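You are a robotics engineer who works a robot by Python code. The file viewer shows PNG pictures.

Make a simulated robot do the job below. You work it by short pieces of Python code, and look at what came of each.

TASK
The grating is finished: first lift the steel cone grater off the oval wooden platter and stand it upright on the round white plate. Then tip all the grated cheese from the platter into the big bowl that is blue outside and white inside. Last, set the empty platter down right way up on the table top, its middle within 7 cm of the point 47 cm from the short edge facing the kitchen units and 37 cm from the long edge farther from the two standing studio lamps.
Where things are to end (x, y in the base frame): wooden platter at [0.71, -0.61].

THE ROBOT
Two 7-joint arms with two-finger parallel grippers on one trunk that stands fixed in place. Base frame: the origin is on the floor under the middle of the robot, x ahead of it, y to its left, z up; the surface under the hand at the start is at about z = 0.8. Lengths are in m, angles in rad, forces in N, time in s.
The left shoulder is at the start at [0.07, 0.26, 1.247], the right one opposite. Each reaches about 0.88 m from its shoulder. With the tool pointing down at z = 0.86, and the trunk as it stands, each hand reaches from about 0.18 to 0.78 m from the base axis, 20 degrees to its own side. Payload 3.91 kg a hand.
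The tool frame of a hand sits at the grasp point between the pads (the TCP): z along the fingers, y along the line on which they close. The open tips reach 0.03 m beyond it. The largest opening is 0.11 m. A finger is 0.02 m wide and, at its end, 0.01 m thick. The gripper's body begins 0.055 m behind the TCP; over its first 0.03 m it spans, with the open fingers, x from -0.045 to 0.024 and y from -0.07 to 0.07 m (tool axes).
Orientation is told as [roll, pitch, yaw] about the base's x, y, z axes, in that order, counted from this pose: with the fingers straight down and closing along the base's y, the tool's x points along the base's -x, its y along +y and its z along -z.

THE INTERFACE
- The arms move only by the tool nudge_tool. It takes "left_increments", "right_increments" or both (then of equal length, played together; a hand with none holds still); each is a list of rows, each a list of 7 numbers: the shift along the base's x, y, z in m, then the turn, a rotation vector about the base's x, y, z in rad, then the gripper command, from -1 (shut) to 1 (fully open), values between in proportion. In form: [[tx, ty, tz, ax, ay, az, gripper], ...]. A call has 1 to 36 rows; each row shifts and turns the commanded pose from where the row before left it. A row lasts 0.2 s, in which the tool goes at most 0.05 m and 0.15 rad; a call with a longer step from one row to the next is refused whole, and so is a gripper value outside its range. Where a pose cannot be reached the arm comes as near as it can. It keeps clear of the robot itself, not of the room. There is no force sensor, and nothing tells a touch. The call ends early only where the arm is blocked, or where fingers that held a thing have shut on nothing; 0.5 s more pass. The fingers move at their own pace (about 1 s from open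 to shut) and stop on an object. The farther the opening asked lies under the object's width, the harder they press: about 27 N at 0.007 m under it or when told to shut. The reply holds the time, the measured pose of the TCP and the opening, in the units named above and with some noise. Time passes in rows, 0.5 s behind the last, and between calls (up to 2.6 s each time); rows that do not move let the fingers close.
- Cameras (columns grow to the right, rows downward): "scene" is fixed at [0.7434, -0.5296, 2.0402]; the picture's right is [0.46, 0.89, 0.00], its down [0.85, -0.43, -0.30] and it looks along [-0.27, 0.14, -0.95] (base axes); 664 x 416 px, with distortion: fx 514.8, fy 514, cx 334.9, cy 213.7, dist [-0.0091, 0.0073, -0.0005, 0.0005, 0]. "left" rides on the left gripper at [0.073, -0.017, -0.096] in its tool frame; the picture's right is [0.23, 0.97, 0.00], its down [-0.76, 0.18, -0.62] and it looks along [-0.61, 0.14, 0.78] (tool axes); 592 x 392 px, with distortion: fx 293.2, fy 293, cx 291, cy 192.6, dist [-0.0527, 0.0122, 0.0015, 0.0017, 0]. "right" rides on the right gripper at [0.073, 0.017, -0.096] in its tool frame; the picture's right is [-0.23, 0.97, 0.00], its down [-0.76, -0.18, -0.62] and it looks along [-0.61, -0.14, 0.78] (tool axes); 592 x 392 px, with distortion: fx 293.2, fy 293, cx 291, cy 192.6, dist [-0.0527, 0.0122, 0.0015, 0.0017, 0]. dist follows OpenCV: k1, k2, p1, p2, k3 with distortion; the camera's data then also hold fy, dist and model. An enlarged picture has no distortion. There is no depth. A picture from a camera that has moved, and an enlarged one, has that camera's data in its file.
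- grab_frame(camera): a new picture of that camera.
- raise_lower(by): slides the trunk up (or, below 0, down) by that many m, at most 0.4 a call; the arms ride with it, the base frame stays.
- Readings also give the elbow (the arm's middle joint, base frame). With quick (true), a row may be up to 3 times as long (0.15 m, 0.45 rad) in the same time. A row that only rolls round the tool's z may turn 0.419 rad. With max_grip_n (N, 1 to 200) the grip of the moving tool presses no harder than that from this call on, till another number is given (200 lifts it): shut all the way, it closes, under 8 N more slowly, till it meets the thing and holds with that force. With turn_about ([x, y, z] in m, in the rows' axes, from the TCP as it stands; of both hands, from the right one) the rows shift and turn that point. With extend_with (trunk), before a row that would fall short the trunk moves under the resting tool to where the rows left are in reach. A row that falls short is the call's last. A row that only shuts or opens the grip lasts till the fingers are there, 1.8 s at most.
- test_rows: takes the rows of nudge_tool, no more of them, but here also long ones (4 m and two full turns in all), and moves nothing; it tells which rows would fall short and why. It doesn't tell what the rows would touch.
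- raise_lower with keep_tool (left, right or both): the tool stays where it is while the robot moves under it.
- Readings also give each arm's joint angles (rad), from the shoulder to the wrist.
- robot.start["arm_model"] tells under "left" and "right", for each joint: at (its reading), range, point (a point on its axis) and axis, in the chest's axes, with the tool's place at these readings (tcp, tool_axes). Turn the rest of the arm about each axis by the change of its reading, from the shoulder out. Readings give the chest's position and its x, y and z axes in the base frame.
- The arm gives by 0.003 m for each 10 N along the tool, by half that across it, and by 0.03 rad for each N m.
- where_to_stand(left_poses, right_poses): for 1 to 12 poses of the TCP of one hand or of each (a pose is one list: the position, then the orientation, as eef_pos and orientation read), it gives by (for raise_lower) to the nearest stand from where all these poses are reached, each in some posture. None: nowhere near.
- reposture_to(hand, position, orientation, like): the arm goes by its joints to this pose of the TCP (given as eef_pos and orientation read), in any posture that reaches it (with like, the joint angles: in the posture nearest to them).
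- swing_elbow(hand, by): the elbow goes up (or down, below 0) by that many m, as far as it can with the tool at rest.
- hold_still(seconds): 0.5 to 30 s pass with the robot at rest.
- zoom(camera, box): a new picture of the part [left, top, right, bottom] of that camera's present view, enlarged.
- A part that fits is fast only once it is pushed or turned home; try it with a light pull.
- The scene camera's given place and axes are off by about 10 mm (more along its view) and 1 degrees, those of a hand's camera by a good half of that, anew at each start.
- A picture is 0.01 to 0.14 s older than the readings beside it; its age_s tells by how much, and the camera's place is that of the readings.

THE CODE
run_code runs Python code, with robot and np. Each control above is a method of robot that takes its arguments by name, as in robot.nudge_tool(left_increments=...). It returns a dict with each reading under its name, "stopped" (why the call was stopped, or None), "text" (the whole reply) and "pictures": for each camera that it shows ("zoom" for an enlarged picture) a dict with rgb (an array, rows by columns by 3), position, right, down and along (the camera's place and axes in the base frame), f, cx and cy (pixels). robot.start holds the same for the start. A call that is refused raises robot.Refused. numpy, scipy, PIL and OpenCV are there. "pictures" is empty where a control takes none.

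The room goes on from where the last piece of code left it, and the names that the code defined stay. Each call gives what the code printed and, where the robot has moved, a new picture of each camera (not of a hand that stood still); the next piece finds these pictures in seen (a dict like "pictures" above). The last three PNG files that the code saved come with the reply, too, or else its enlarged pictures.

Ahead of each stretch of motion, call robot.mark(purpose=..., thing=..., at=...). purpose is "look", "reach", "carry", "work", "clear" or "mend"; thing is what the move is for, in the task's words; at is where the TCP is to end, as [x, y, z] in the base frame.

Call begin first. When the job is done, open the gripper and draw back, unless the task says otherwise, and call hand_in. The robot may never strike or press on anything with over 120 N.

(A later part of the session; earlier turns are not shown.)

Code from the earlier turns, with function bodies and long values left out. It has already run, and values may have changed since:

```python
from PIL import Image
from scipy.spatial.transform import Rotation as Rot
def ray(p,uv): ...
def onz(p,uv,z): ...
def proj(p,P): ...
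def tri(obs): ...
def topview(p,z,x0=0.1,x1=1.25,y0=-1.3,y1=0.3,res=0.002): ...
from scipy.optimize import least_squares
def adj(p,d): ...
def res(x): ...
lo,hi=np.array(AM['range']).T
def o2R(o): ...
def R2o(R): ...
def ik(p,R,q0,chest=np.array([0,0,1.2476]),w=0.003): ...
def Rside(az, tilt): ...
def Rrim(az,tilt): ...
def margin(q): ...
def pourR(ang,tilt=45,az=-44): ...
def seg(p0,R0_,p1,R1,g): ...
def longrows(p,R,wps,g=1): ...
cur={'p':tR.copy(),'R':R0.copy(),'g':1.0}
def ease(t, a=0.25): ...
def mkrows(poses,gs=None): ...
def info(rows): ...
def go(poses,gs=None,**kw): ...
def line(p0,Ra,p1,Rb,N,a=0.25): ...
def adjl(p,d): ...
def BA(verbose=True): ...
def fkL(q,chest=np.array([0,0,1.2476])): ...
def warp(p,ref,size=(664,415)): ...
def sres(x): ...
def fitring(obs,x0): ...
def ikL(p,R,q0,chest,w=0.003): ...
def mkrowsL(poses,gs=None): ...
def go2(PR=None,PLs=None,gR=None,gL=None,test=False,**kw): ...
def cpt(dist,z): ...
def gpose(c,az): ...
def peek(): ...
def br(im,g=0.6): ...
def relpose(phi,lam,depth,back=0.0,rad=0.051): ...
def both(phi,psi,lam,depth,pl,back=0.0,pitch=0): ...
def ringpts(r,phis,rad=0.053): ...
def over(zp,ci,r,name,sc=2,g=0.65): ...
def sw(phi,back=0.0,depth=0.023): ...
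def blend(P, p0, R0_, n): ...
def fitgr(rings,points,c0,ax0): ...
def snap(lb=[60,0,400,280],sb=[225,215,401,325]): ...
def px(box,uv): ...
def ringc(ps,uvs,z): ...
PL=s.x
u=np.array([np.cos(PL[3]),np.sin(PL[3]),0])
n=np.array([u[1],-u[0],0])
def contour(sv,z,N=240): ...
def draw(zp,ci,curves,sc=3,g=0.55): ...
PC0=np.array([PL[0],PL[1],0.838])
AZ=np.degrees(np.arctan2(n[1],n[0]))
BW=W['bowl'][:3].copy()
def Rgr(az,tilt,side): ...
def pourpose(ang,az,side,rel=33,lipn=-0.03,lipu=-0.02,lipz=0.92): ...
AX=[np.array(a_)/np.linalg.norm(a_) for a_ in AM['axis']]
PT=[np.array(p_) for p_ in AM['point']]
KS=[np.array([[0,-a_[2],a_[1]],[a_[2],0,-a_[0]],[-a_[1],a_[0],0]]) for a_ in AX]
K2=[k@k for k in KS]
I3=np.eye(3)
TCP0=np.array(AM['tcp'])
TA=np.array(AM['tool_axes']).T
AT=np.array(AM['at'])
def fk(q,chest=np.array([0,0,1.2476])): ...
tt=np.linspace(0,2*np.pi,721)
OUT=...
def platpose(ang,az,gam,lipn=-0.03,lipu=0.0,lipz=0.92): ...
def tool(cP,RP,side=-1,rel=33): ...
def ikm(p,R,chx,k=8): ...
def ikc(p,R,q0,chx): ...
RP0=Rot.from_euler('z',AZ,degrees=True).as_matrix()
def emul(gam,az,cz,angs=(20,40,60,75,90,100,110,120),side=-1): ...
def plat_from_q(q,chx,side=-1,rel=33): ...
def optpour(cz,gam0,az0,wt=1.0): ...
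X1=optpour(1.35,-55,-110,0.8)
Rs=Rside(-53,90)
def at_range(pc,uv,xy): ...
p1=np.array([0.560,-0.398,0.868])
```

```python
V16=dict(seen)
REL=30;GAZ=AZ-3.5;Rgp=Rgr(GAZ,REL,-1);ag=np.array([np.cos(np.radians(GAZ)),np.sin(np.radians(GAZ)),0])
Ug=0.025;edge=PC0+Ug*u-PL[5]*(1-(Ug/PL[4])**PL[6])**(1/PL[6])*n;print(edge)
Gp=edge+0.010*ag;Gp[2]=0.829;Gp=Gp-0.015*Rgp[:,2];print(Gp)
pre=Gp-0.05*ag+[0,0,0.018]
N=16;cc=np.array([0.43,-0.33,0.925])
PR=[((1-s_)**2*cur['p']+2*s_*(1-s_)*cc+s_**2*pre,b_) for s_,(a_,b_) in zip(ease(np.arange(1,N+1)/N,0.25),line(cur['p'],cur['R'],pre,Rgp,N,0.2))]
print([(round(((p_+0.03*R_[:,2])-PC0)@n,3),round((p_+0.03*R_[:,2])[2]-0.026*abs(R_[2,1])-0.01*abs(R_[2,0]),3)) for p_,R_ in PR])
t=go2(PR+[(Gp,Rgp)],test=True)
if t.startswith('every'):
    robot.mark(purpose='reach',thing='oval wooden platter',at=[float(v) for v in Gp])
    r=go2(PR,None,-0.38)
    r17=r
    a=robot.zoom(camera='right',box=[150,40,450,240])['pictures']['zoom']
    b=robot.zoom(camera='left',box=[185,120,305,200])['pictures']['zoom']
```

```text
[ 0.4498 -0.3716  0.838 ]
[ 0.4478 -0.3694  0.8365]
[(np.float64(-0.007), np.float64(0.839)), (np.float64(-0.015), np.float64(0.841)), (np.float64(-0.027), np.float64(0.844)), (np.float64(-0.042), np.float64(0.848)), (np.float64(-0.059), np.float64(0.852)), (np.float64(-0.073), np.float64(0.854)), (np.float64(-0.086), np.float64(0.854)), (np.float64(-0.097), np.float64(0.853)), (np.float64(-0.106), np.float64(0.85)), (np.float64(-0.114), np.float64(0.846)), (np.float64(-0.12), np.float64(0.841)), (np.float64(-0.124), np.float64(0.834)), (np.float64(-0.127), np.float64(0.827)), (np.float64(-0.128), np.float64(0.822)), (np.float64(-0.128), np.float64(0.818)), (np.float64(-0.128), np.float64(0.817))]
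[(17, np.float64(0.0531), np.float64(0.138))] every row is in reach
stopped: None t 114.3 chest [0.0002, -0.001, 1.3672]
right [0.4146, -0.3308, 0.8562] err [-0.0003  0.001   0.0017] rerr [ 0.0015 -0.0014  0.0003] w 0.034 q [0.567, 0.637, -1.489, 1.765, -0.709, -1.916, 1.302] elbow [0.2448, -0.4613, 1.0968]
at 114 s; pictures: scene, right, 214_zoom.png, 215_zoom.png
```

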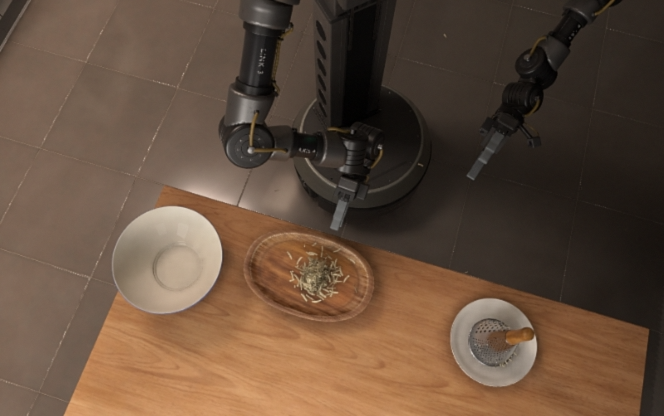

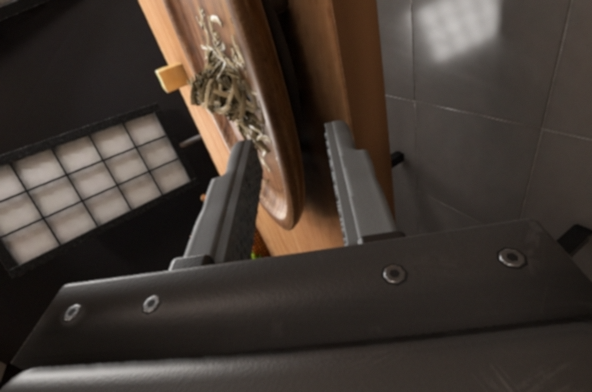

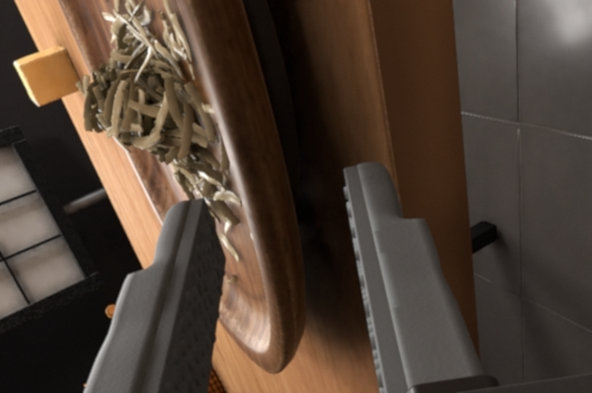

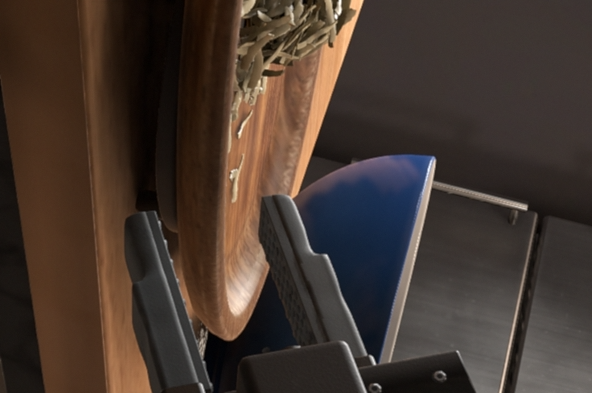

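```python
a17=robot.zoom(camera='right',box=[180,0,400,240])['pictures']['zoom'];b17=robot.zoom(camera='left',box=[190,80,290,200])['pictures']['zoom']
tri_=lambda R_,z:np.array([PL[0],PL[1],z])+R_*np.stack([np.cos(tt),np.sin(tt),0*tt],1)[::4]
p=np.array(r['right_eef_pos']);R=o2R(r['right_orientation'])
tips=np.array([p+R@[sx,sy,0.03] for sy in(-0.018,0.018) for sx in np.linspace(-0.0105,0.0105,12)])
cur_=[(contour(0,0.836),(0,255,0)),(contour(0.012,0.838),(255,255,0)),(contour(0.007,0.824),(0,255,255)),(tri_(0.088,0.811),(255,0,0)),(tips,(255,0,255))]
Image.fromarray(np.rot90(draw(a17,1,cur_,2.5,0.45)[:,300:1200],-1)).save('a.png')
Image.fromarray(np.rot90(draw(b17,2,cur_,2.5,0.45)[:,300:1100])).save('b.png')
```

```text
at 114 s; pictures: a.png, b.png
```

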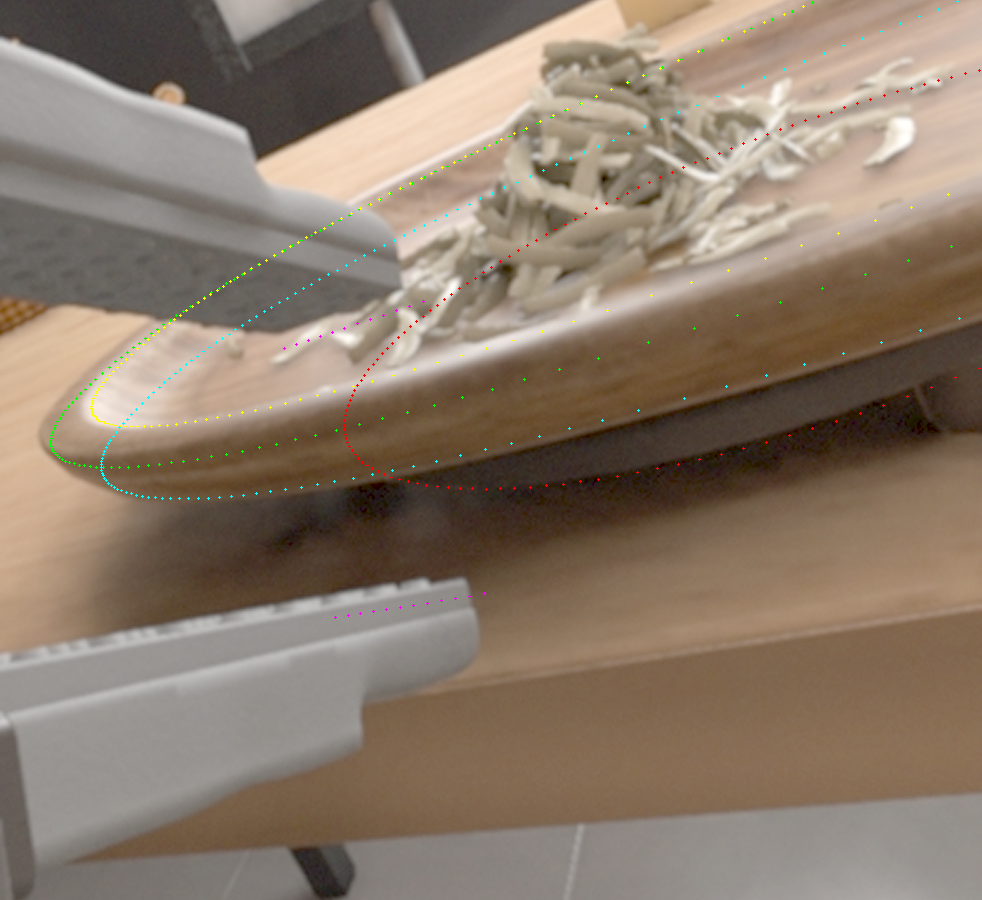

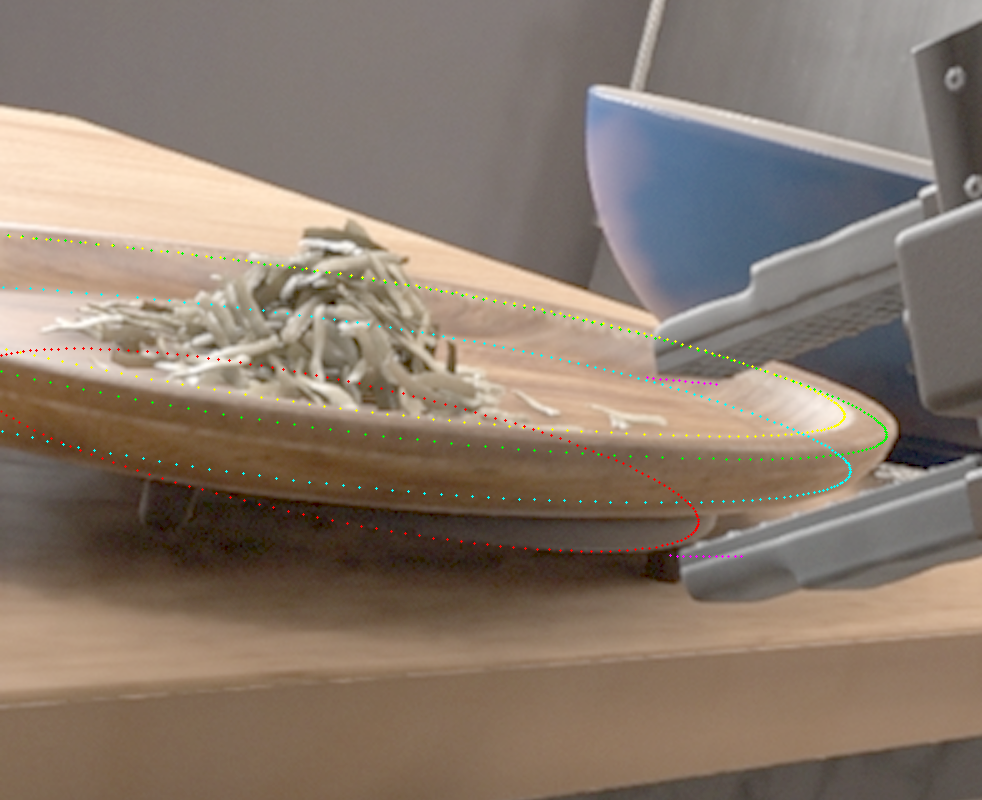

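```python
Ug=0.06;GAZ=AZ-11.4;Rgp=Rgr(GAZ,REL,-1);ag=np.array([np.cos(np.radians(GAZ)),np.sin(np.radians(GAZ)),0])
edge=PC0+Ug*u-PL[5]*(1-(Ug/PL[4])**PL[6])**(1/PL[6])*n
Gp=edge-0.0036*ag;Gp[2]=0.835;print(Gp)
N=8;cc=Gp-0.035*Rgp[:,2]
PR=[((1-s_)**2*cur['p']+2*s_*(1-s_)*cc+s_**2*Gp,b_) for s_,(a_,b_) in zip(ease(np.arange(1,N+1)/N,0.3),line(cur['p'],cur['R'],Gp,Rgp,5,0.3)+[(0,Rgp)]*3)]
robot.mark(purpose='reach',thing='oval wooden platter',at=[float(v) for v in Gp])
r=go2(PR,None,-0.47)
def look2():
    a=robot.zoom(camera='right',box=[180,60,420,260])['pictures']['zoom'];b=robot.zoom(camera='left',box=[185,60,305,200])['pictures']['zoom'];c=robot.zoom(camera='scene',box=[232,212,408,330])['pictures']['zoom']
    Image.fromarray(np.rot90(draw(a,1,[],2,0.5),-1)).save('a.png');Image.fromarray(np.rot90(draw(b,2,[],2.5,0.5)[:,300:1200])).save('b.png');Image.fromarray(draw(c,0,[(contour(0,0.837),(0,255,0))],1.5,0.8)).save('c.png')
    return a,b,c
a,b,c_=look2()
```

```text
[ 0.4758 -0.3472  0.835 ]
stopped: None t 116.4 chest [0.0002, -0.0009, 1.3672]
right [0.4772, -0.3459, 0.8369] err [0.0014 0.0013 0.0019] rerr [0.0032 0.0009 0.0032] w 0.0292 q [0.627, 0.553, -1.422, 1.501, -0.653, -1.785, 1.244] elbow [0.2719, -0.4331, 1.0975]
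at 117 s; pictures: scene, right, a.png, b.png, c.png
```

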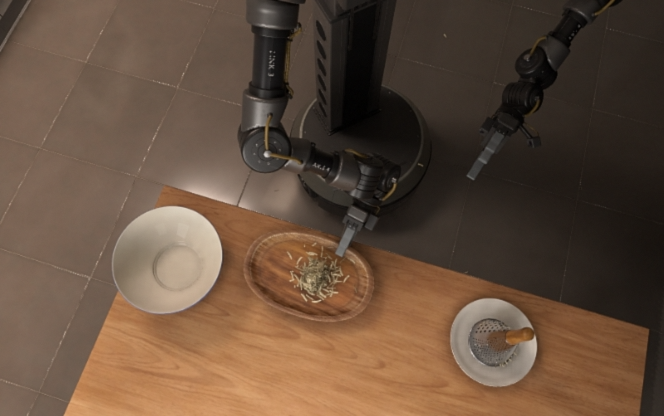

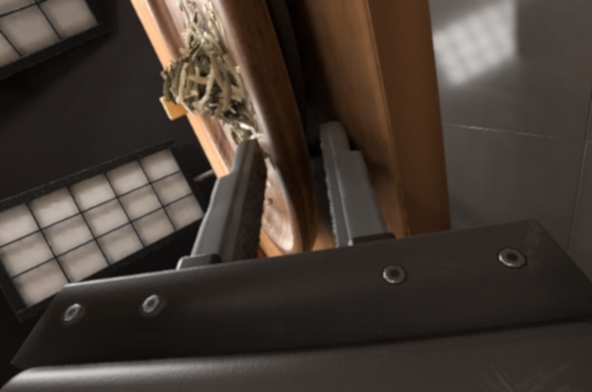

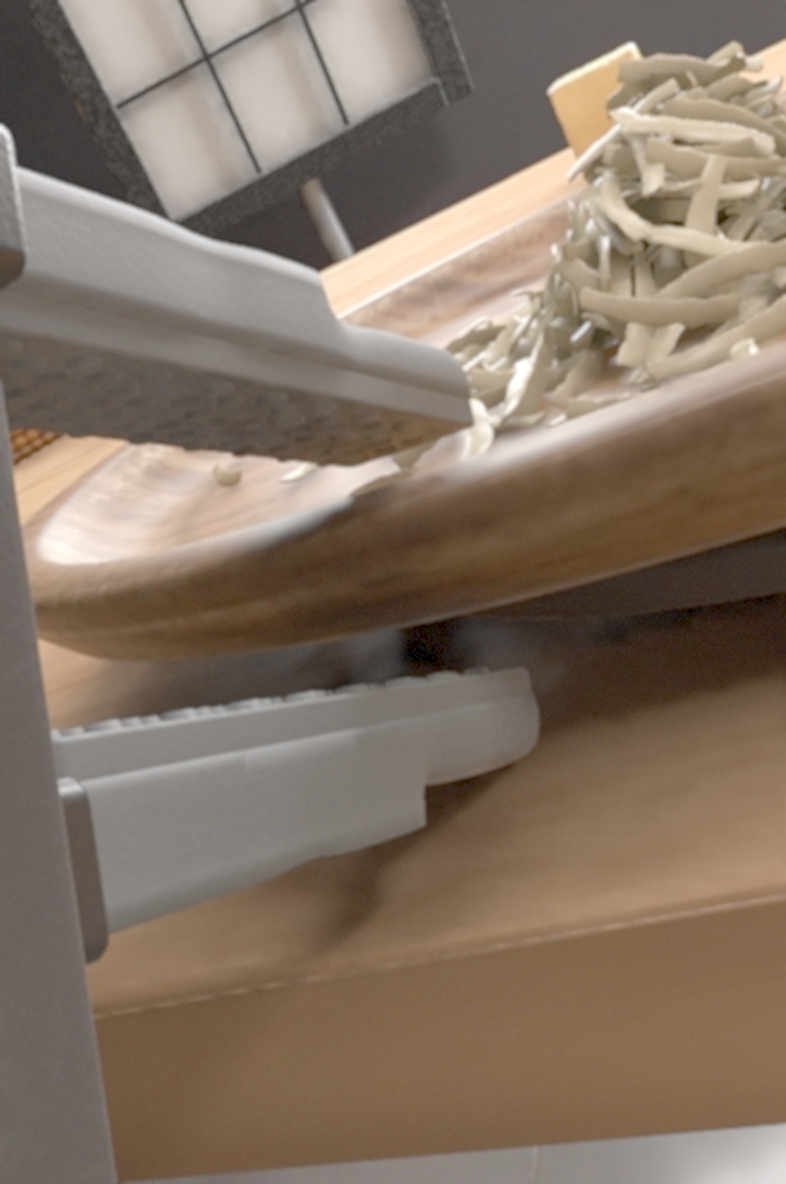

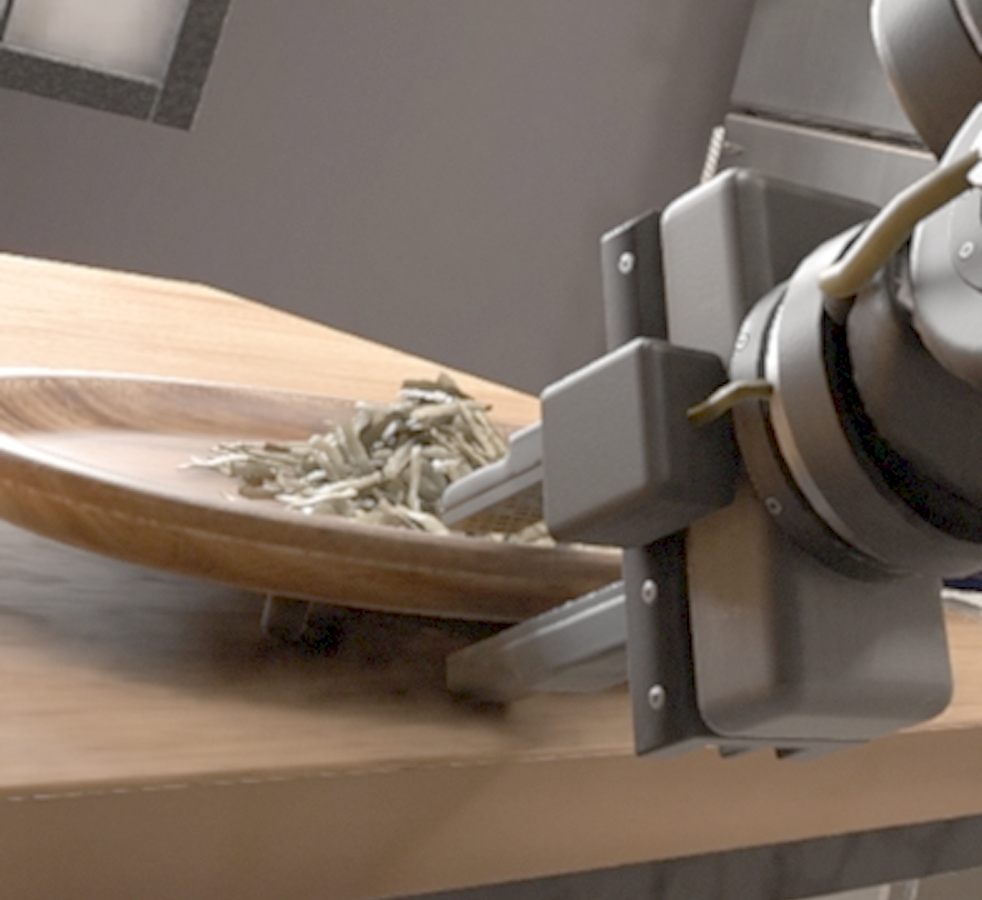

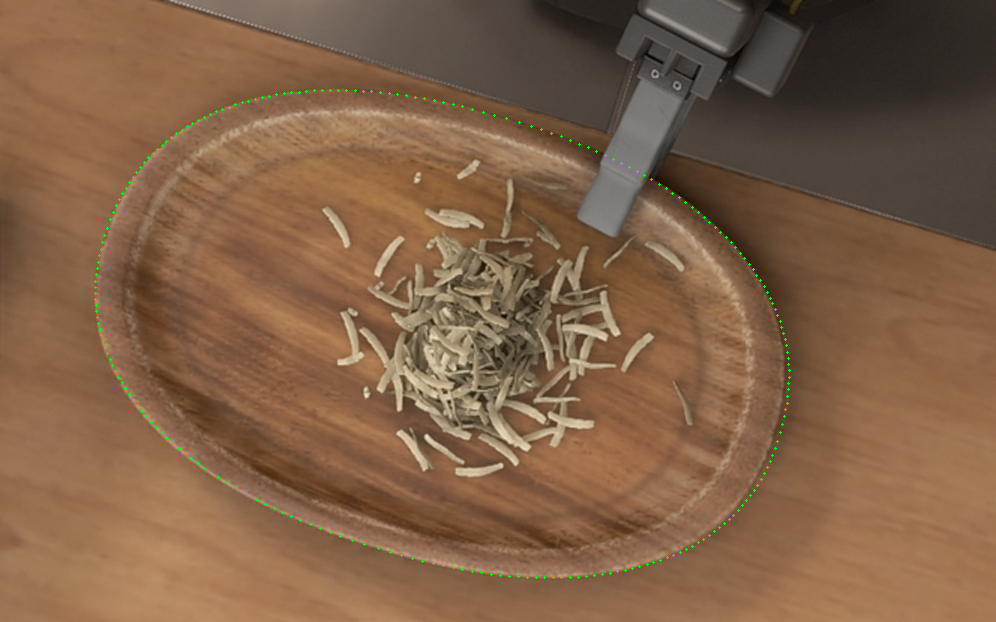

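```python
Gp2=cur['p']+0.0015*ag
r=go2([(Gp2,Rgp),(Gp2,Rgp)],None,[-0.55,-1]);r18=r
pg=np.array(r['right_eef_pos']);Rgm=o2R(r['right_orientation'])
f18=robot.grab_frame(camera='right')['pictures']['right']
if 0.010<r['right_grip_width']<0.022:
    robot.mark(purpose='carry',thing='oval wooden platter with the grated cheese',at=[0.37,-0.49,0.94])
    r=go2(line(Gp2,Rgp,Gp2+[0,0,0.02],Rgp,5,0.4))
a,b,c_=look2()
```

```text
stopped: None t 117.6 chest [0.0002, -0.001, 1.3672]
right [0.4769, -0.3477, 0.8368] err [0.0002 0.0007 0.0018] rerr [0.0046 0.0006 0.0012] w 0.0153 q [0.628, 0.555, -1.422, 1.499, -0.653, -1.778, 1.244] elbow [0.2722, -0.435, 1.0925]
stopped: None t 118.9 chest [0.0006, -0.0014, 1.3672]
right [0.4777, -0.3472, 0.8567] err [0.001  0.0012 0.0017] rerr [ 0.0032 -0.0027 -0.0068] w 0.0153 q [0.6, 0.578, -1.34, 1.571, -0.653, -1.831, 1.18] elbow [0.2642, -0.443, 1.0957]
at 119 s; pictures: scene, right, a.png, b.png, c.png
```

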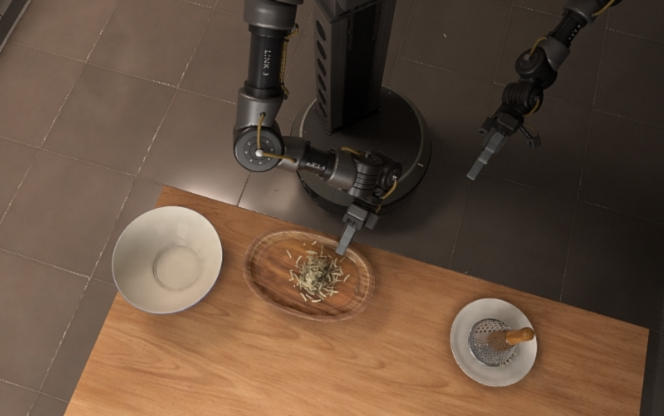

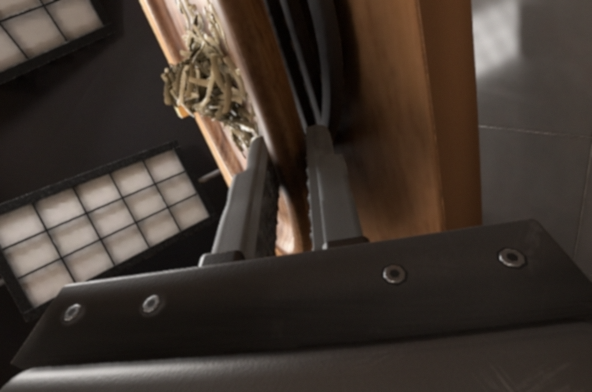

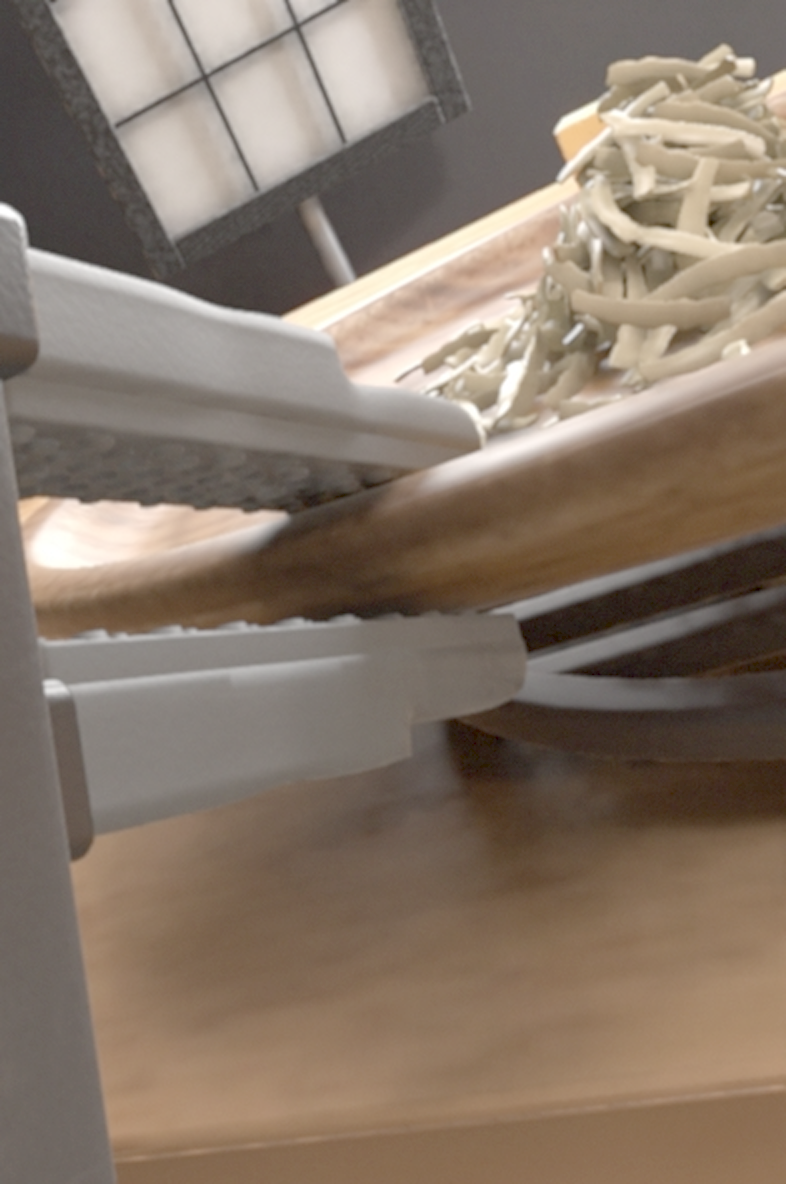

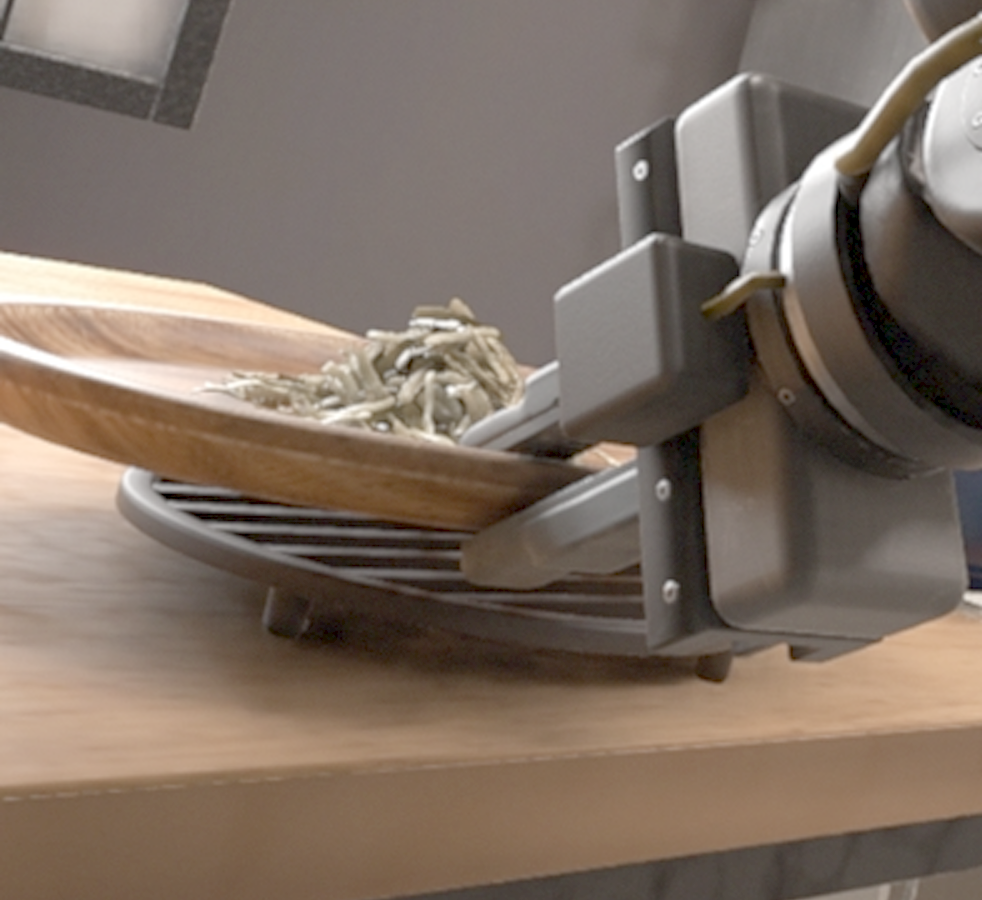

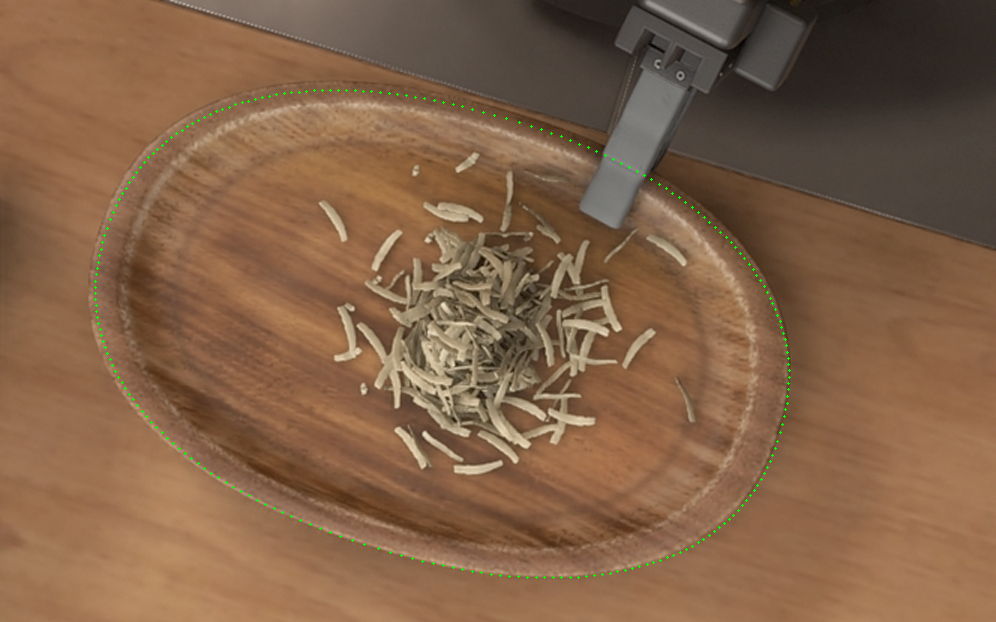

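```python
PCg=np.array([PL[0],PL[1],0.837])
gP=RP0.T@(Gp2-PCg);RtP=RP0.T@Rgp
def tool(cP,RP): return cP+RP@gP,RP@RtP
from scipy.spatial import cKDTree
from scipy.ndimage import gaussian_filter,map_coordinates
gx=np.arange(-0.13,0.13,0.001);gy=np.arange(-0.19,0.19,0.001);GX,GY=np.meshgrid(gx,gy,indexing='ij')
sd=cKDTree(OUT[:,:2]).query(np.c_[GX.ravel(),GY.ravel()])[0].reshape(GX.shape)*np.where(np.abs(GX/PL[5])**PL[6]+np.abs(GY/PL[4])**PL[6]<1,1,-1)
H=gaussian_filter(np.interp(sd,[0,0.012,0.019,0.03],[0,0,-0.0065,-0.011]),1.5);HX,HY=np.gradient(H,0.001)
def samp(A,x): return map_coordinates(A,[(x[:,0]+0.13)/0.001,(x[:,1]+0.19)/0.001],order=1,mode='nearest')
def sim(gam,az,lipn,lipu,lipz=0.925,n_=300):
    rg=np.random.default_rng(1);x=np.c_[np.clip(rg.normal(0,0.03,n_),-0.07,0.05),np.clip(rg.normal(0.02,0.033,n_),-0.06,0.11),np.zeros(n_)];x[:,2]=samp(H,x);mu=rg.uniform(0.3,0.9,n_)
    c,R=platpose(12,az,gam,lipn,lipu,lipz);X=c+x@R.T;V=np.zeros_like(X);dt=0.003;land=np.full((n_,3),np.nan)
    for t in np.arange(0,5.5,dt):
        ang=12+18*t;c,R=platpose(ang,az,gam,lipn,lipu,lipz);V[:,2]-=9.81*dt;X1=X+V*dt;x1=(X1-c)@R
        nn=np.c_[-samp(HX,x1),-samp(HY,x1),np.ones(n_)];nn/=np.linalg.norm(nn,axis=1,keepdims=True)
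        pen=(samp(H,x1)-x1[:,2])*nn[:,2];pen=np.where((samp(sd,x1)>0)&(pen>0)&(pen<0.01),pen,0)
        x1+=pen[:,None]*nn;dx=x1-x;dx-=(dx*nn).sum(1,keepdims=True)*nn;l=np.linalg.norm(dx,axis=1)+1e-12;x1-=dx*np.minimum(1,mu*pen/l)[:,None]
        X1=c+x1@R.T;V=(X1-X)/dt;X=X1;x=x1;k=(X[:,2]<0.9)&np.isnan(land[:,0]);land[k]=np.c_[X[k,:2]-BW[:2],np.full(k.sum(),ang)]
    a_=np.array([np.cos(np.radians(az)),np.sin(np.radians(az))]);L=np.c_[land[:,:2]@a_,land[:,:2]@[-a_[1],a_[0]],np.hypot(*land[:,:2].T),land[:,2]]
    print(gam,lipn,lipu,'left',np.isnan(L[:,0]).sum(),'\n',np.nanpercentile(L,[0,5,50,95,100],axis=0).T.round(3))
for gam,lipu in ((-60,-0.025),(-70,-0.015)):
    g=np.radians(gam);lp=OUT[np.argmax(OUT@[np.cos(g),np.sin(g),0])];print(lp,lp@[-np.sin(g),np.cos(g),0]);sim(gam,-115,-0.025,lipu)
for gam,az in ((-55,-110),(-60,-115),(-60,-110),(-65,-115),(-65,-120),(-70,-120),(-70,-125),(-75,-130)):
    seq=[(PCg+[0,0,0.1],RP0),platpose(0,az,gam,-0.025,-0.02,0.94)]+[platpose(a_,az,gam,-0.025,-0.02,0.925) for a_ in (20,40,60,75,90,100,110,120)]
    print(gam,az,robot.test_rows(right_increments=longrows(cur['p'],cur['R'],[tool(*x) for x in seq],-1))['text'][:170])
```

```text
[ 0.0425 -0.1487  0.    ] -0.03755371271091879
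-60 -0.025 -0.025 left 0 
 [[-0.025 -0.022 -0.016 -0.008 -0.001]
 [-0.04  -0.027  0.     0.028  0.035]
 [ 0.007  0.011  0.021  0.037  0.044]
 [30.414 33.003 49.989 83.237 88.14 ]]
[ 0.0306 -0.1542  0.    ] -0.0240025590499913
-70 -0.025 -0.015 left 0 
 [[-0.022 -0.021 -0.014 -0.005  0.001]
 [-0.043 -0.026 -0.     0.024  0.035]
 [ 0.003  0.008  0.019  0.033  0.047]
 [30.36  32.412 47.775 83.99  87.276]]
-55 -110 right hand would fall short: row 5, 6, 7, 8, 9, 10 (row 5: joint 6 at its end (1 is at the shoulder); short by 0.059 m and 0.244 rad; another posture of the arm reaches t
-60 -115 right hand would fall short: row 5, 6, 7, 8, 9, 10 (row 5: the arm would meet the robot's body; short by 0.042 m and 0.175 rad; another posture of the arm reaches the las
-60 -110 right hand would fall short: row 5, 6, 7, 8, 9, 10 (row 5: joint 6 at its end (1 is at the shoulder); short by 0.049 m and 0.192 rad; another posture of the arm reaches t
-65 -115 right hand would fall short: row 5, 6, 7, 8, 9, 10 (row 5: joint 5, 6 at its end (1 is at the shoulder); short by 0.033 m and 0.14 rad; another posture of the arm reaches
-65 -120 right hand would fall short: row 5, 6, 7, 8, 9, 10 (row 5: the arm would meet the robot's body; short by 0.023 m and 0.087 rad; another posture of the arm reaches the las
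-70 -120 right hand would fall short: row 5, 6, 7, 8, 9, 10 (row 5: joint 5, 6 at its end (1 is at the shoulder); short by 0.019 m and 0.07 rad; another posture of the arm reaches
-70 -125 right hand would fall short: row 6, 7, 8, 9, 10 (row 6: joint 5, 6 at its end (1 is at the shoulder); short by 0.066 m and 0.279 rad; another posture of the arm reaches t
-75 -130 right hand would fall short: row 6, 7, 8, 9, 10 (row 6: joint 5, 6 at its end (1 is at the shoulder); short by 0.044 m and 0.175 rad; another posture of the arm reaches t
at 119 s; pictures: scene
```

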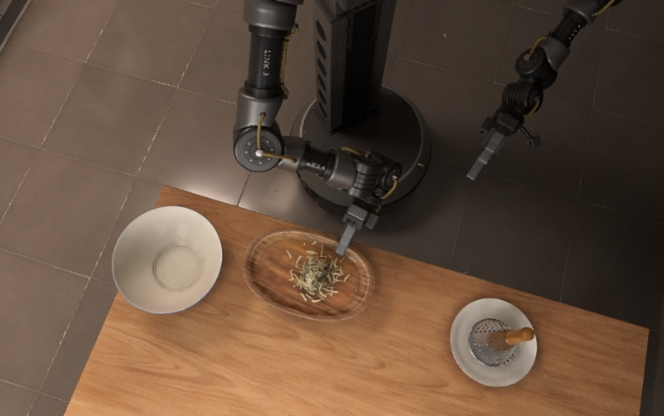

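```python
import re
def tst(gam,az,lipn=-0.025,lipu=-0.02):
    seq=[(PCg+[0,0,0.1],RP0),platpose(0,az,gam,lipn,lipu,0.94)]+[platpose(a_,az,gam,lipn,lipu,0.925) for a_ in (20,40,60,75,90,100,110,120)]
    t=robot.test_rows(right_increments=longrows(cur['p'],cur['R'],[tool(*x) for x in seq],-1))['text']
    return 'OK' if t.startswith('every') else re.search(r'\(row (\d+)',t).group(1)
for gam in (-50,-60,-70,-80,-90):
    print(gam,[(az,tst(gam,az)) for az in (-70,-80,-90,-100,-110,-120)])
```

```text
-50 [(-70, '2'), (-80, '3'), (-90, '4'), (-100, '4'), (-110, '4'), (-120, '4')]
-60 [(-70, '2'), (-80, '2'), (-90, '3'), (-100, '10'), (-110, '5'), (-120, '4')]
-70 [(-70, '2'), (-80, '2'), (-90, '2'), (-100, '4'), (-110, '4'), (-120, '5')]
-80 [(-70, '2'), (-80, '2'), (-90, '2'), (-100, '2'), (-110, '4'), (-120, '4')]
-90 [(-70, '2'), (-80, '2'), (-90, '2'), (-100, '2'), (-110, '4'), (-120, '4')]
at 119 s; pictures: scene
```

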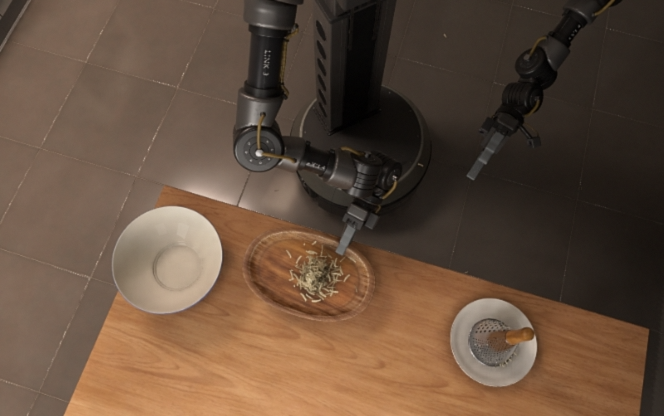

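```python
def lipof(gam):
    g=np.radians(gam);e=PL[6];q_=e/(e-1);w=np.array([PL[5]*np.cos(g),PL[4]*np.sin(g)]);h=(np.abs(w)**q_).sum()**(1/q_)
    v=np.sign(w)*(np.abs(w)/h)**(q_-1);return np.array([PL[5]*v[0],PL[4]*v[1],0])
def platpose(ang,az,gam,lipn=-0.03,lipu=0.0,lipz=0.92):
    RP=Rot.from_euler('ZYZ',[az,ang,-gam],degrees=True).as_matrix()
    a_=np.array([np.cos(np.radians(az)),np.sin(np.radians(az)),0]);u_=np.array([-a_[1],a_[0],0])
    lip=BW+lipn*a_+lipu*u_;lip[2]=lipz
    return lip-RP@lipof(gam),RP
lz=lambda a_:np.interp(a_,[0,15,30,50],[0.94,0.925,0.912,0.905])
angs=np.array([0,12,25,37,50,62,75,90,105,115])
def optpour(cz):
    chx=np.array([0,0,cz]);K=len(angs)
    x0=np.array([[np.interp(a_,[0,12,25,40,55,70,85,100,112],X1[:,j]) for j in range(7)]+[np.radians(-102),np.radians(-60),-0.02,-0.01] for a_ in angs])
    def f(x):
        x=x.reshape(K,11);rr=[]
        for k in range(K):
            p,R=tool(*platpose(angs[k],np.degrees(x[k,7]),np.degrees(x[k,8]),x[k,9],x[k,10],lz(angs[k])));a,b,_=fk(x[k,:7],chx)
            rr+=list(30*(a-p))+list(6*(b-R).ravel())+list(4*np.maximum(0,0.3-np.minimum(x[k,:7]-lo,hi-x[k,:7])))+[1.0*(x[k,8]+1.0),25*(x[k,9]+0.02),25*(x[k,10]+0.015),0.3*x[k,4]]
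        d=np.diff(x,axis=0);rr+=list(0.9*d[:,:7].ravel())+list(4*d[:,7:9].ravel())+list(50*d[:,9:].ravel())+list(0.3*(x[0,:7]-[0.6,1.0,-1.4,2,-0.5,-1.8,1.1]))
        return np.array(rr)
    s=least_squares(f,x0.ravel(),max_nfev=40,x_scale='jac');x=s.x.reshape(K,11);print('cz',cz,'cost',round(s.cost,2))
    for k in range(K): print(angs[k],np.degrees(x[k,7:9]).round(0),x[k,9:].round(3),x[k,:7].round(2),round(margin(x[k,:7]),2))
    return x
X3=optpour(1.367)
def PP(a_,X=None):
    X=X3 if X is None else X
    v=[np.interp(a_,angs,X[:,j]) for j in range(7,11)];return platpose(a_,np.degrees(v[0]),np.degrees(v[1]),v[2],v[3],lz(a_))
print(robot.test_rows(right_increments=longrows(cur['p'],cur['R'],[tool(PCg+[0,0,0.1],RP0)]+[tool(*PP(a_)) for a_ in range(0,116,5)],-1))['text'])
```

```text
cz 1.367 cost 1.42
0 [-119.  -75.] [-0.018 -0.012] [ 0.76  1.06 -1.71  2.05 -0.23 -1.77  1.  ] 0.23
12 [-120.  -75.] [-0.018 -0.012] [ 0.81  1.18 -1.69  2.19 -0.19 -1.69  1.08] 0.32
25 [-122.  -75.] [-0.018 -0.011] [ 0.89  1.34 -1.69  2.28 -0.2  -1.49  1.22] 0.23
37 [-124.  -73.] [-0.018 -0.011] [ 0.99  1.52 -1.68  2.32 -0.28 -1.25  1.42] 0.19
50 [-125.  -70.] [-0.018 -0.011] [ 1.1   1.71 -1.66  2.32 -0.34 -0.93  1.59] 0.19
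62 [-127.  -68.] [-0.018 -0.012] [ 1.21  1.89 -1.68  2.27 -0.33 -0.62  1.68] 0.24
75 [-128.  -66.] [-0.019 -0.013] [ 1.33  2.06 -1.75  2.17 -0.27 -0.29  1.72] 0.35
90 [-130.  -65.] [-0.02  -0.014] [ 1.47  2.18 -1.86  1.98 -0.19  0.08  1.77] 0.39
105 [-132.  -64.] [-0.02  -0.014] [ 1.64  2.25 -2.    1.74 -0.11  0.42  1.85] 0.32
115 [-133.  -64.] [-0.02  -0.014] [ 1.77  2.27 -2.1   1.56 -0.06  0.63  1.92] 0.29
right hand would fall short: row 9, 15, 16, 17, 18, 19, 20, 21, 22, 23, 24, 25 (row 9: the arm can't take that pose from this posture; short by 0.006 m and 0.035 rad; another posture of the arm reaches the last pose; with extend_with the robot looks for a place from which the rows are in reach)
at 119 s; pictures: scene
```

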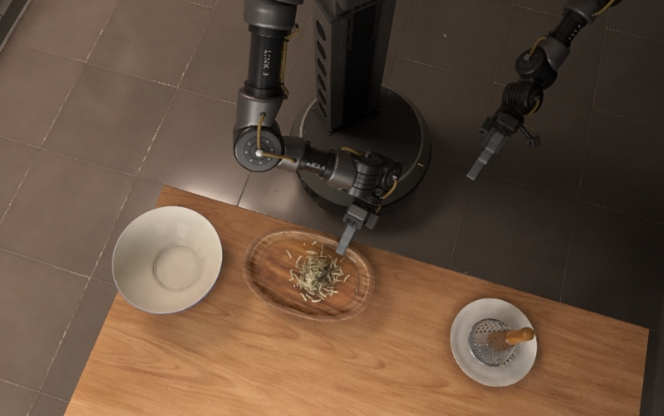

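```python
def fkJ(q,chx):
    R=I3;t=np.zeros(3);P=[];A=[];d=q-AT;sn=np.sin(d);cs=1-np.cos(d)
    for i in range(7):
        p=PT[i];P.append(R@p+t+chx);A.append(R@AX[i]);Ri=I3+sn[i]*KS[i]+cs[i]*K2[i];t=R@(p-Ri@p)+t;R=R@Ri
    x=R@TCP0+t+chx;A=np.array(A);return x,R@TA,np.vstack([np.cross(A,x-np.array(P)).T,A.T])
def follow(q,poses,chx):
    Q=[]
    for p,R in poses:
        for it in range(2):
            x,Rm,J=fkJ(q,chx);E=R@Rm.T;e=np.r_[p-x,0.5*np.array([E[2,1]-E[1,2],E[0,2]-E[2,0],E[1,0]-E[0,1]])]
            q=q+J.T@np.linalg.solve(J@J.T+1e-5*np.eye(6),e)
        Q.append(q)
    return np.array(Q)
qn=np.array(r['right_joint angles']);chx=np.array([0,0,1.367])
kn=[0,30,60,90,115]
def mk(v): return lambda a_:platpose(a_,np.interp(a_,kn,v[:5]),np.interp(a_,kn,v[5:10]),-0.02,-0.015,lz(a_))
def path(v,step=4):
    F=mk(v);return [tool(*x) for x in line(PCg+[0,0,0.02],RP0,PCg+[0,0,0.1],RP0,4)+line(PCg+[0,0,0.1],RP0,*F(0),8)+[F(a_) for a_ in np.arange(step,116,step)]]
def cost(v):
    Q=follow(qn,path(v),chx);m=np.minimum(Q-lo,hi-Q)
    return 10*(np.maximum(0,0.25-m[6:])**2).sum()+3*(np.diff(Q,axis=0)**2).sum()+((v[5:]+60)**2).sum()/2000+(np.diff(v[:5])**2).sum()/1000+(np.diff(v[5:])**2).sum()/1000
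from scipy.optimize import minimize
best=[]
for v0 in ([-100]*5+[-60]*5,[-110,-105,-105,-115,-125]+[-70]*5):
    s=minimize(cost,np.array(v0,float),method='L-BFGS-B',options=dict(eps=0.1,maxiter=25));print(s.fun,s.x.round(0));best.append(s.x)
    print(follow(qn,path(s.x),chx)[3::4].round(2))
    print(robot.test_rows(right_increments=longrows(cur['p'],cur['R'],path(s.x,5),-1))['text'])
```

```text
52.881884330407 [-100. -100. -100. -100. -100.  -60.  -60.  -60.  -60.  -60.]
[[ 0.51  0.64 -1.08  1.84 -0.63 -1.99  0.92]
 [ 0.41  0.85 -1.12  2.03 -0.65 -1.95  1.03]
 [ 0.38  1.05 -1.25  2.15 -0.77 -1.9   1.3 ]
 [ 0.35  1.28 -1.13  2.37 -0.58 -1.62  1.26]
 [-0.4   1.48 -0.03  2.48 -0.91 -1.22  1.58]
 [-0.48  0.88  0.93  2.4  -1.57 -0.53  1.41]
 [-0.51  0.89  1.22  2.11 -1.59 -0.14  1.26]
 [-0.53  0.98  1.32  1.67 -1.64  0.12  1.07]
 [-0.6   1.2   1.23  0.98 -1.69  0.42  0.73]
 [-0.86  1.47  0.34  0.58 -0.62  1.63  1.32]]
right hand would fall short: row 35 (row 35: joint 3 at its end (1 is at the shoulder); short by 0.01 m and 0.035 rad; another posture of the arm reaches the last pose; with extend_with the robot looks for a place from which the rows are in reach)
4.687150558152201 [-165. -174. -185. -203. -221.  -83.  -74.  -69.  -66.  -55.]
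[[ 0.51  0.64 -1.08  1.84 -0.63 -1.99  0.92]
 [ 0.51  0.67 -0.87  1.59 -0.52 -1.91  0.83]
 [ 0.66  0.66 -0.78  1.13 -0.46 -1.76  0.78]
 [ 0.65  0.7  -0.6   1.21 -0.38 -1.76  0.85]
 [ 0.57  0.76 -0.35  1.35 -0.3  -1.77  0.9 ]
 [ 0.42  0.81 -0.1   1.57 -0.2  -1.78  0.95]
 [ 0.22  0.84  0.14  1.78 -0.08 -1.77  1.03]
 [-0.05  0.91  0.29  1.98  0.07 -1.76  1.28]
 [-0.46  1.04  0.41  2.17  0.16 -1.76  1.78]
 [-0.95  1.18  0.56  2.31 -0.03 -1.82  2.64]]
every row is in reach
at 119 s; pictures: scene
```

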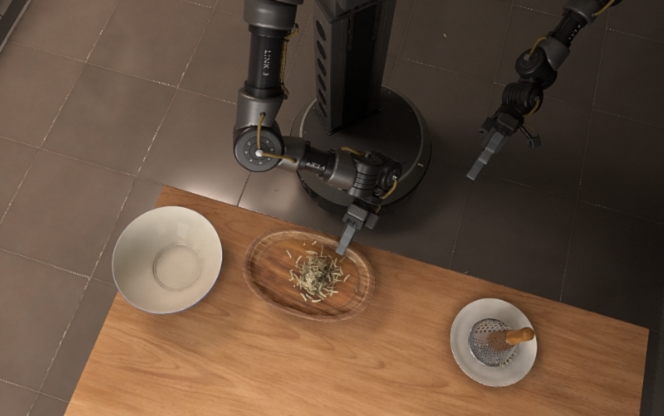

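```python
PPTS=np.vstack([OUT[::12]*k for k in (1,0.7,0.4)]+[OUT[::12]*[0.9,0.935,1]+[0,0,-0.018]])
BRIM=BW+0.125*np.stack([np.cos(tt),np.sin(tt),0*tt],1)[::6]
def report(v,show=True):
    P=path(v);Q=follow(qn,P,chx);m=np.minimum(Q-lo,hi-Q);rows=[]
    for k in range(3,len(P),4):
        p,R=P[k];RP=R@RtP.T;X=p-RP@gP+PPTS@RP.T;J=fk(Q[k],chx)[2]
        arm=np.vstack([np.linspace(J[i],J[j],8) for i,j in((1,3),(3,4),(4,5))])
        cam=p+R@[0.073,0.017,-0.096]
        rows.append([(k-11)*4,cKDTree(X).query(arm)[0].min(),cKDTree(BRIM).query(np.vstack([arm,cam]))[0].min(),cKDTree(BRIM).query(X)[0].min(),*J[3],*J[5],*p])
    print(v,'margin',m[6:].min().round(2),'step',np.abs(np.diff(Q,axis=0)).max().round(2),robot.test_rows(right_increments=longrows(cur['p'],cur['R'],path(v,5),-1))['text'][:150])
    if show: print(np.array(rows).round(2))
np.set_printoptions(linewidth=160)
report(best[1].round(0))
for az,gam in ((-180,-70),(-195,-70),(-205,-70),(-195,-55),(-195,-85)): report(np.array([az]*5+[gam]*5,float),False)
```

```text
[-165. -174. -185. -203. -221.  -83.  -74.  -69.  -66.  -55.] margin 0.07 step 0.25 every row is in reach
[[-32.     0.17   0.25   0.05   0.24  -0.46   1.09   0.39  -0.21   1.03   0.48  -0.35   0.94]
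 [-16.     0.18   0.24   0.02   0.24  -0.48   1.11   0.47  -0.29   1.03   0.51  -0.45   0.94]
 [  0.     0.19   0.19   0.02   0.28  -0.47   1.13   0.56  -0.4    1.03   0.55  -0.57   0.94]
 [ 16.     0.19   0.2    0.02   0.27  -0.49   1.14   0.57  -0.45   1.1    0.56  -0.6    0.99]
 [ 32.     0.19   0.21   0.03   0.25  -0.51   1.15   0.55  -0.49   1.16   0.55  -0.64   1.04]
 [ 48.     0.19   0.22   0.03   0.21  -0.53   1.14   0.51  -0.52   1.21   0.52  -0.67   1.09]
 [ 64.     0.19   0.24   0.05   0.15  -0.54   1.13   0.44  -0.54   1.25   0.47  -0.69   1.13]
 [ 80.     0.19   0.25   0.05   0.09  -0.56   1.14   0.38  -0.54   1.26   0.41  -0.7    1.15]
 [ 96.     0.19   0.25   0.05   0.02  -0.59   1.19   0.32  -0.53   1.25   0.35  -0.69   1.15]
 [112.     0.18   0.24   0.05  -0.02  -0.62   1.27   0.26  -0.49   1.21   0.29  -0.67   1.14]]
[-180. -180. -180. -180. -180.  -70.  -70.  -70.  -70.  -70.] margin -31.21 step 27.64 right hand would fall short: row 11, 12, 13, 14, 31, 32, 33, 34 (row 11: the arm is stretched; short by 0.044 m and 0.122 rad; another posture of the 
[-195. -195. -195. -195. -195.  -70.  -70.  -70.  -70.  -70.] margin -32.99 step 19.96 right hand would fall short: row 10, 11, 12, 13, 14, 15, 16, 17, 18, 34, 35 (row 10: the arm is stretched; short by 0.057 m and 0.175 rad; another pos
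[-205. -205. -205. -205. -205.  -70.  -70.  -70.  -70.  -70.] margin -39.53 step 36.47 right hand would fall short: row 9, 10, 11, 12, 13, 14, 15, 16, 17, 18, 19, 35 (row 9: the arm is stretched; short by 0.01 m and 0.035 rad; another po
[-195. -195. -195. -195. -195.  -55.  -55.  -55.  -55.  -55.] margin -67.43 step 46.41 right hand would fall short: row 9, 10, 11, 12, 13, 14, 15, 16, 17, 18, 19 (row 9: the arm is stretched; short by 0.02 m and 0.07 rad; another posture
[-195. -195. -195. -195. -195.  -85.  -85.  -85.  -85.  -85.] margin -1.23 step 3.61 right hand would fall short: row 11, 12, 13, 14, 15 (row 11: the arm is stretched; short by 0.053 m and 0.14 rad; another posture of the arm reaches t
at 119 s; pictures: scene
```

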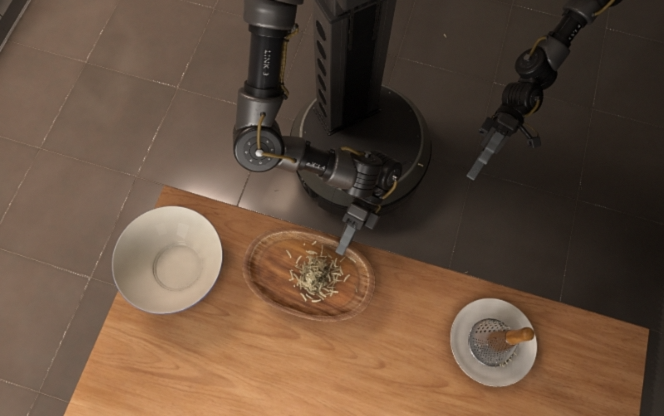

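```python
def F(a_): return platpose(a_,-163-0.25*a_-0.0021*a_**2,-80+0.19*a_,np.interp(a_,[0,40,110],[-0.03,-0.025,-0.01]),-0.017,lz(a_))
cs=PCg+[0,0,0.02];c0,R0p=F(0);N=14;PR=[];cl=[]
rv=Rot.from_matrix(R0p@RP0.T).as_rotvec()
for i,s_ in enumerate(ease(np.arange(1,N+1)/N,0.45)):
    cP_=cs+(c0-cs)*s_;cP_[2]=cs[2]+(c0[2]-cs[2])*ease(min(1,(i+1)/8),0.35);RP=Rot.from_rotvec(rv*s_).as_matrix()@RP0
    PR.append(tool(cP_,RP));cl.append(cKDTree(BRIM).query(cP_+PPTS@RP.T)[0].min())
print(np.round(cl,3))
t=go2(PR+[tool(*F(a_)) for a_ in range(6,116,6)],test=True)
if t.startswith('every') and min(cl)>0.017:
    robot.mark(purpose='carry',thing='oval wooden platter with the grated cheese',at=[float(v) for v in PR[-1][0]])
    r=go2(PR)
    b=robot.zoom(camera='scene',box=[90,190,350,370])['pictures']['zoom']
    a=robot.zoom(camera='left',box=[190,50,390,250])['pictures']['zoom']
```

```text
[0.054 0.044 0.028 0.01  0.007 0.009 0.018 0.021 0.021 0.021 0.021 0.021 0.021 0.021]
[(33, np.float64(0.0306), np.float64(0.1261))] every row is in reach
at 119 s; pictures: scene
```

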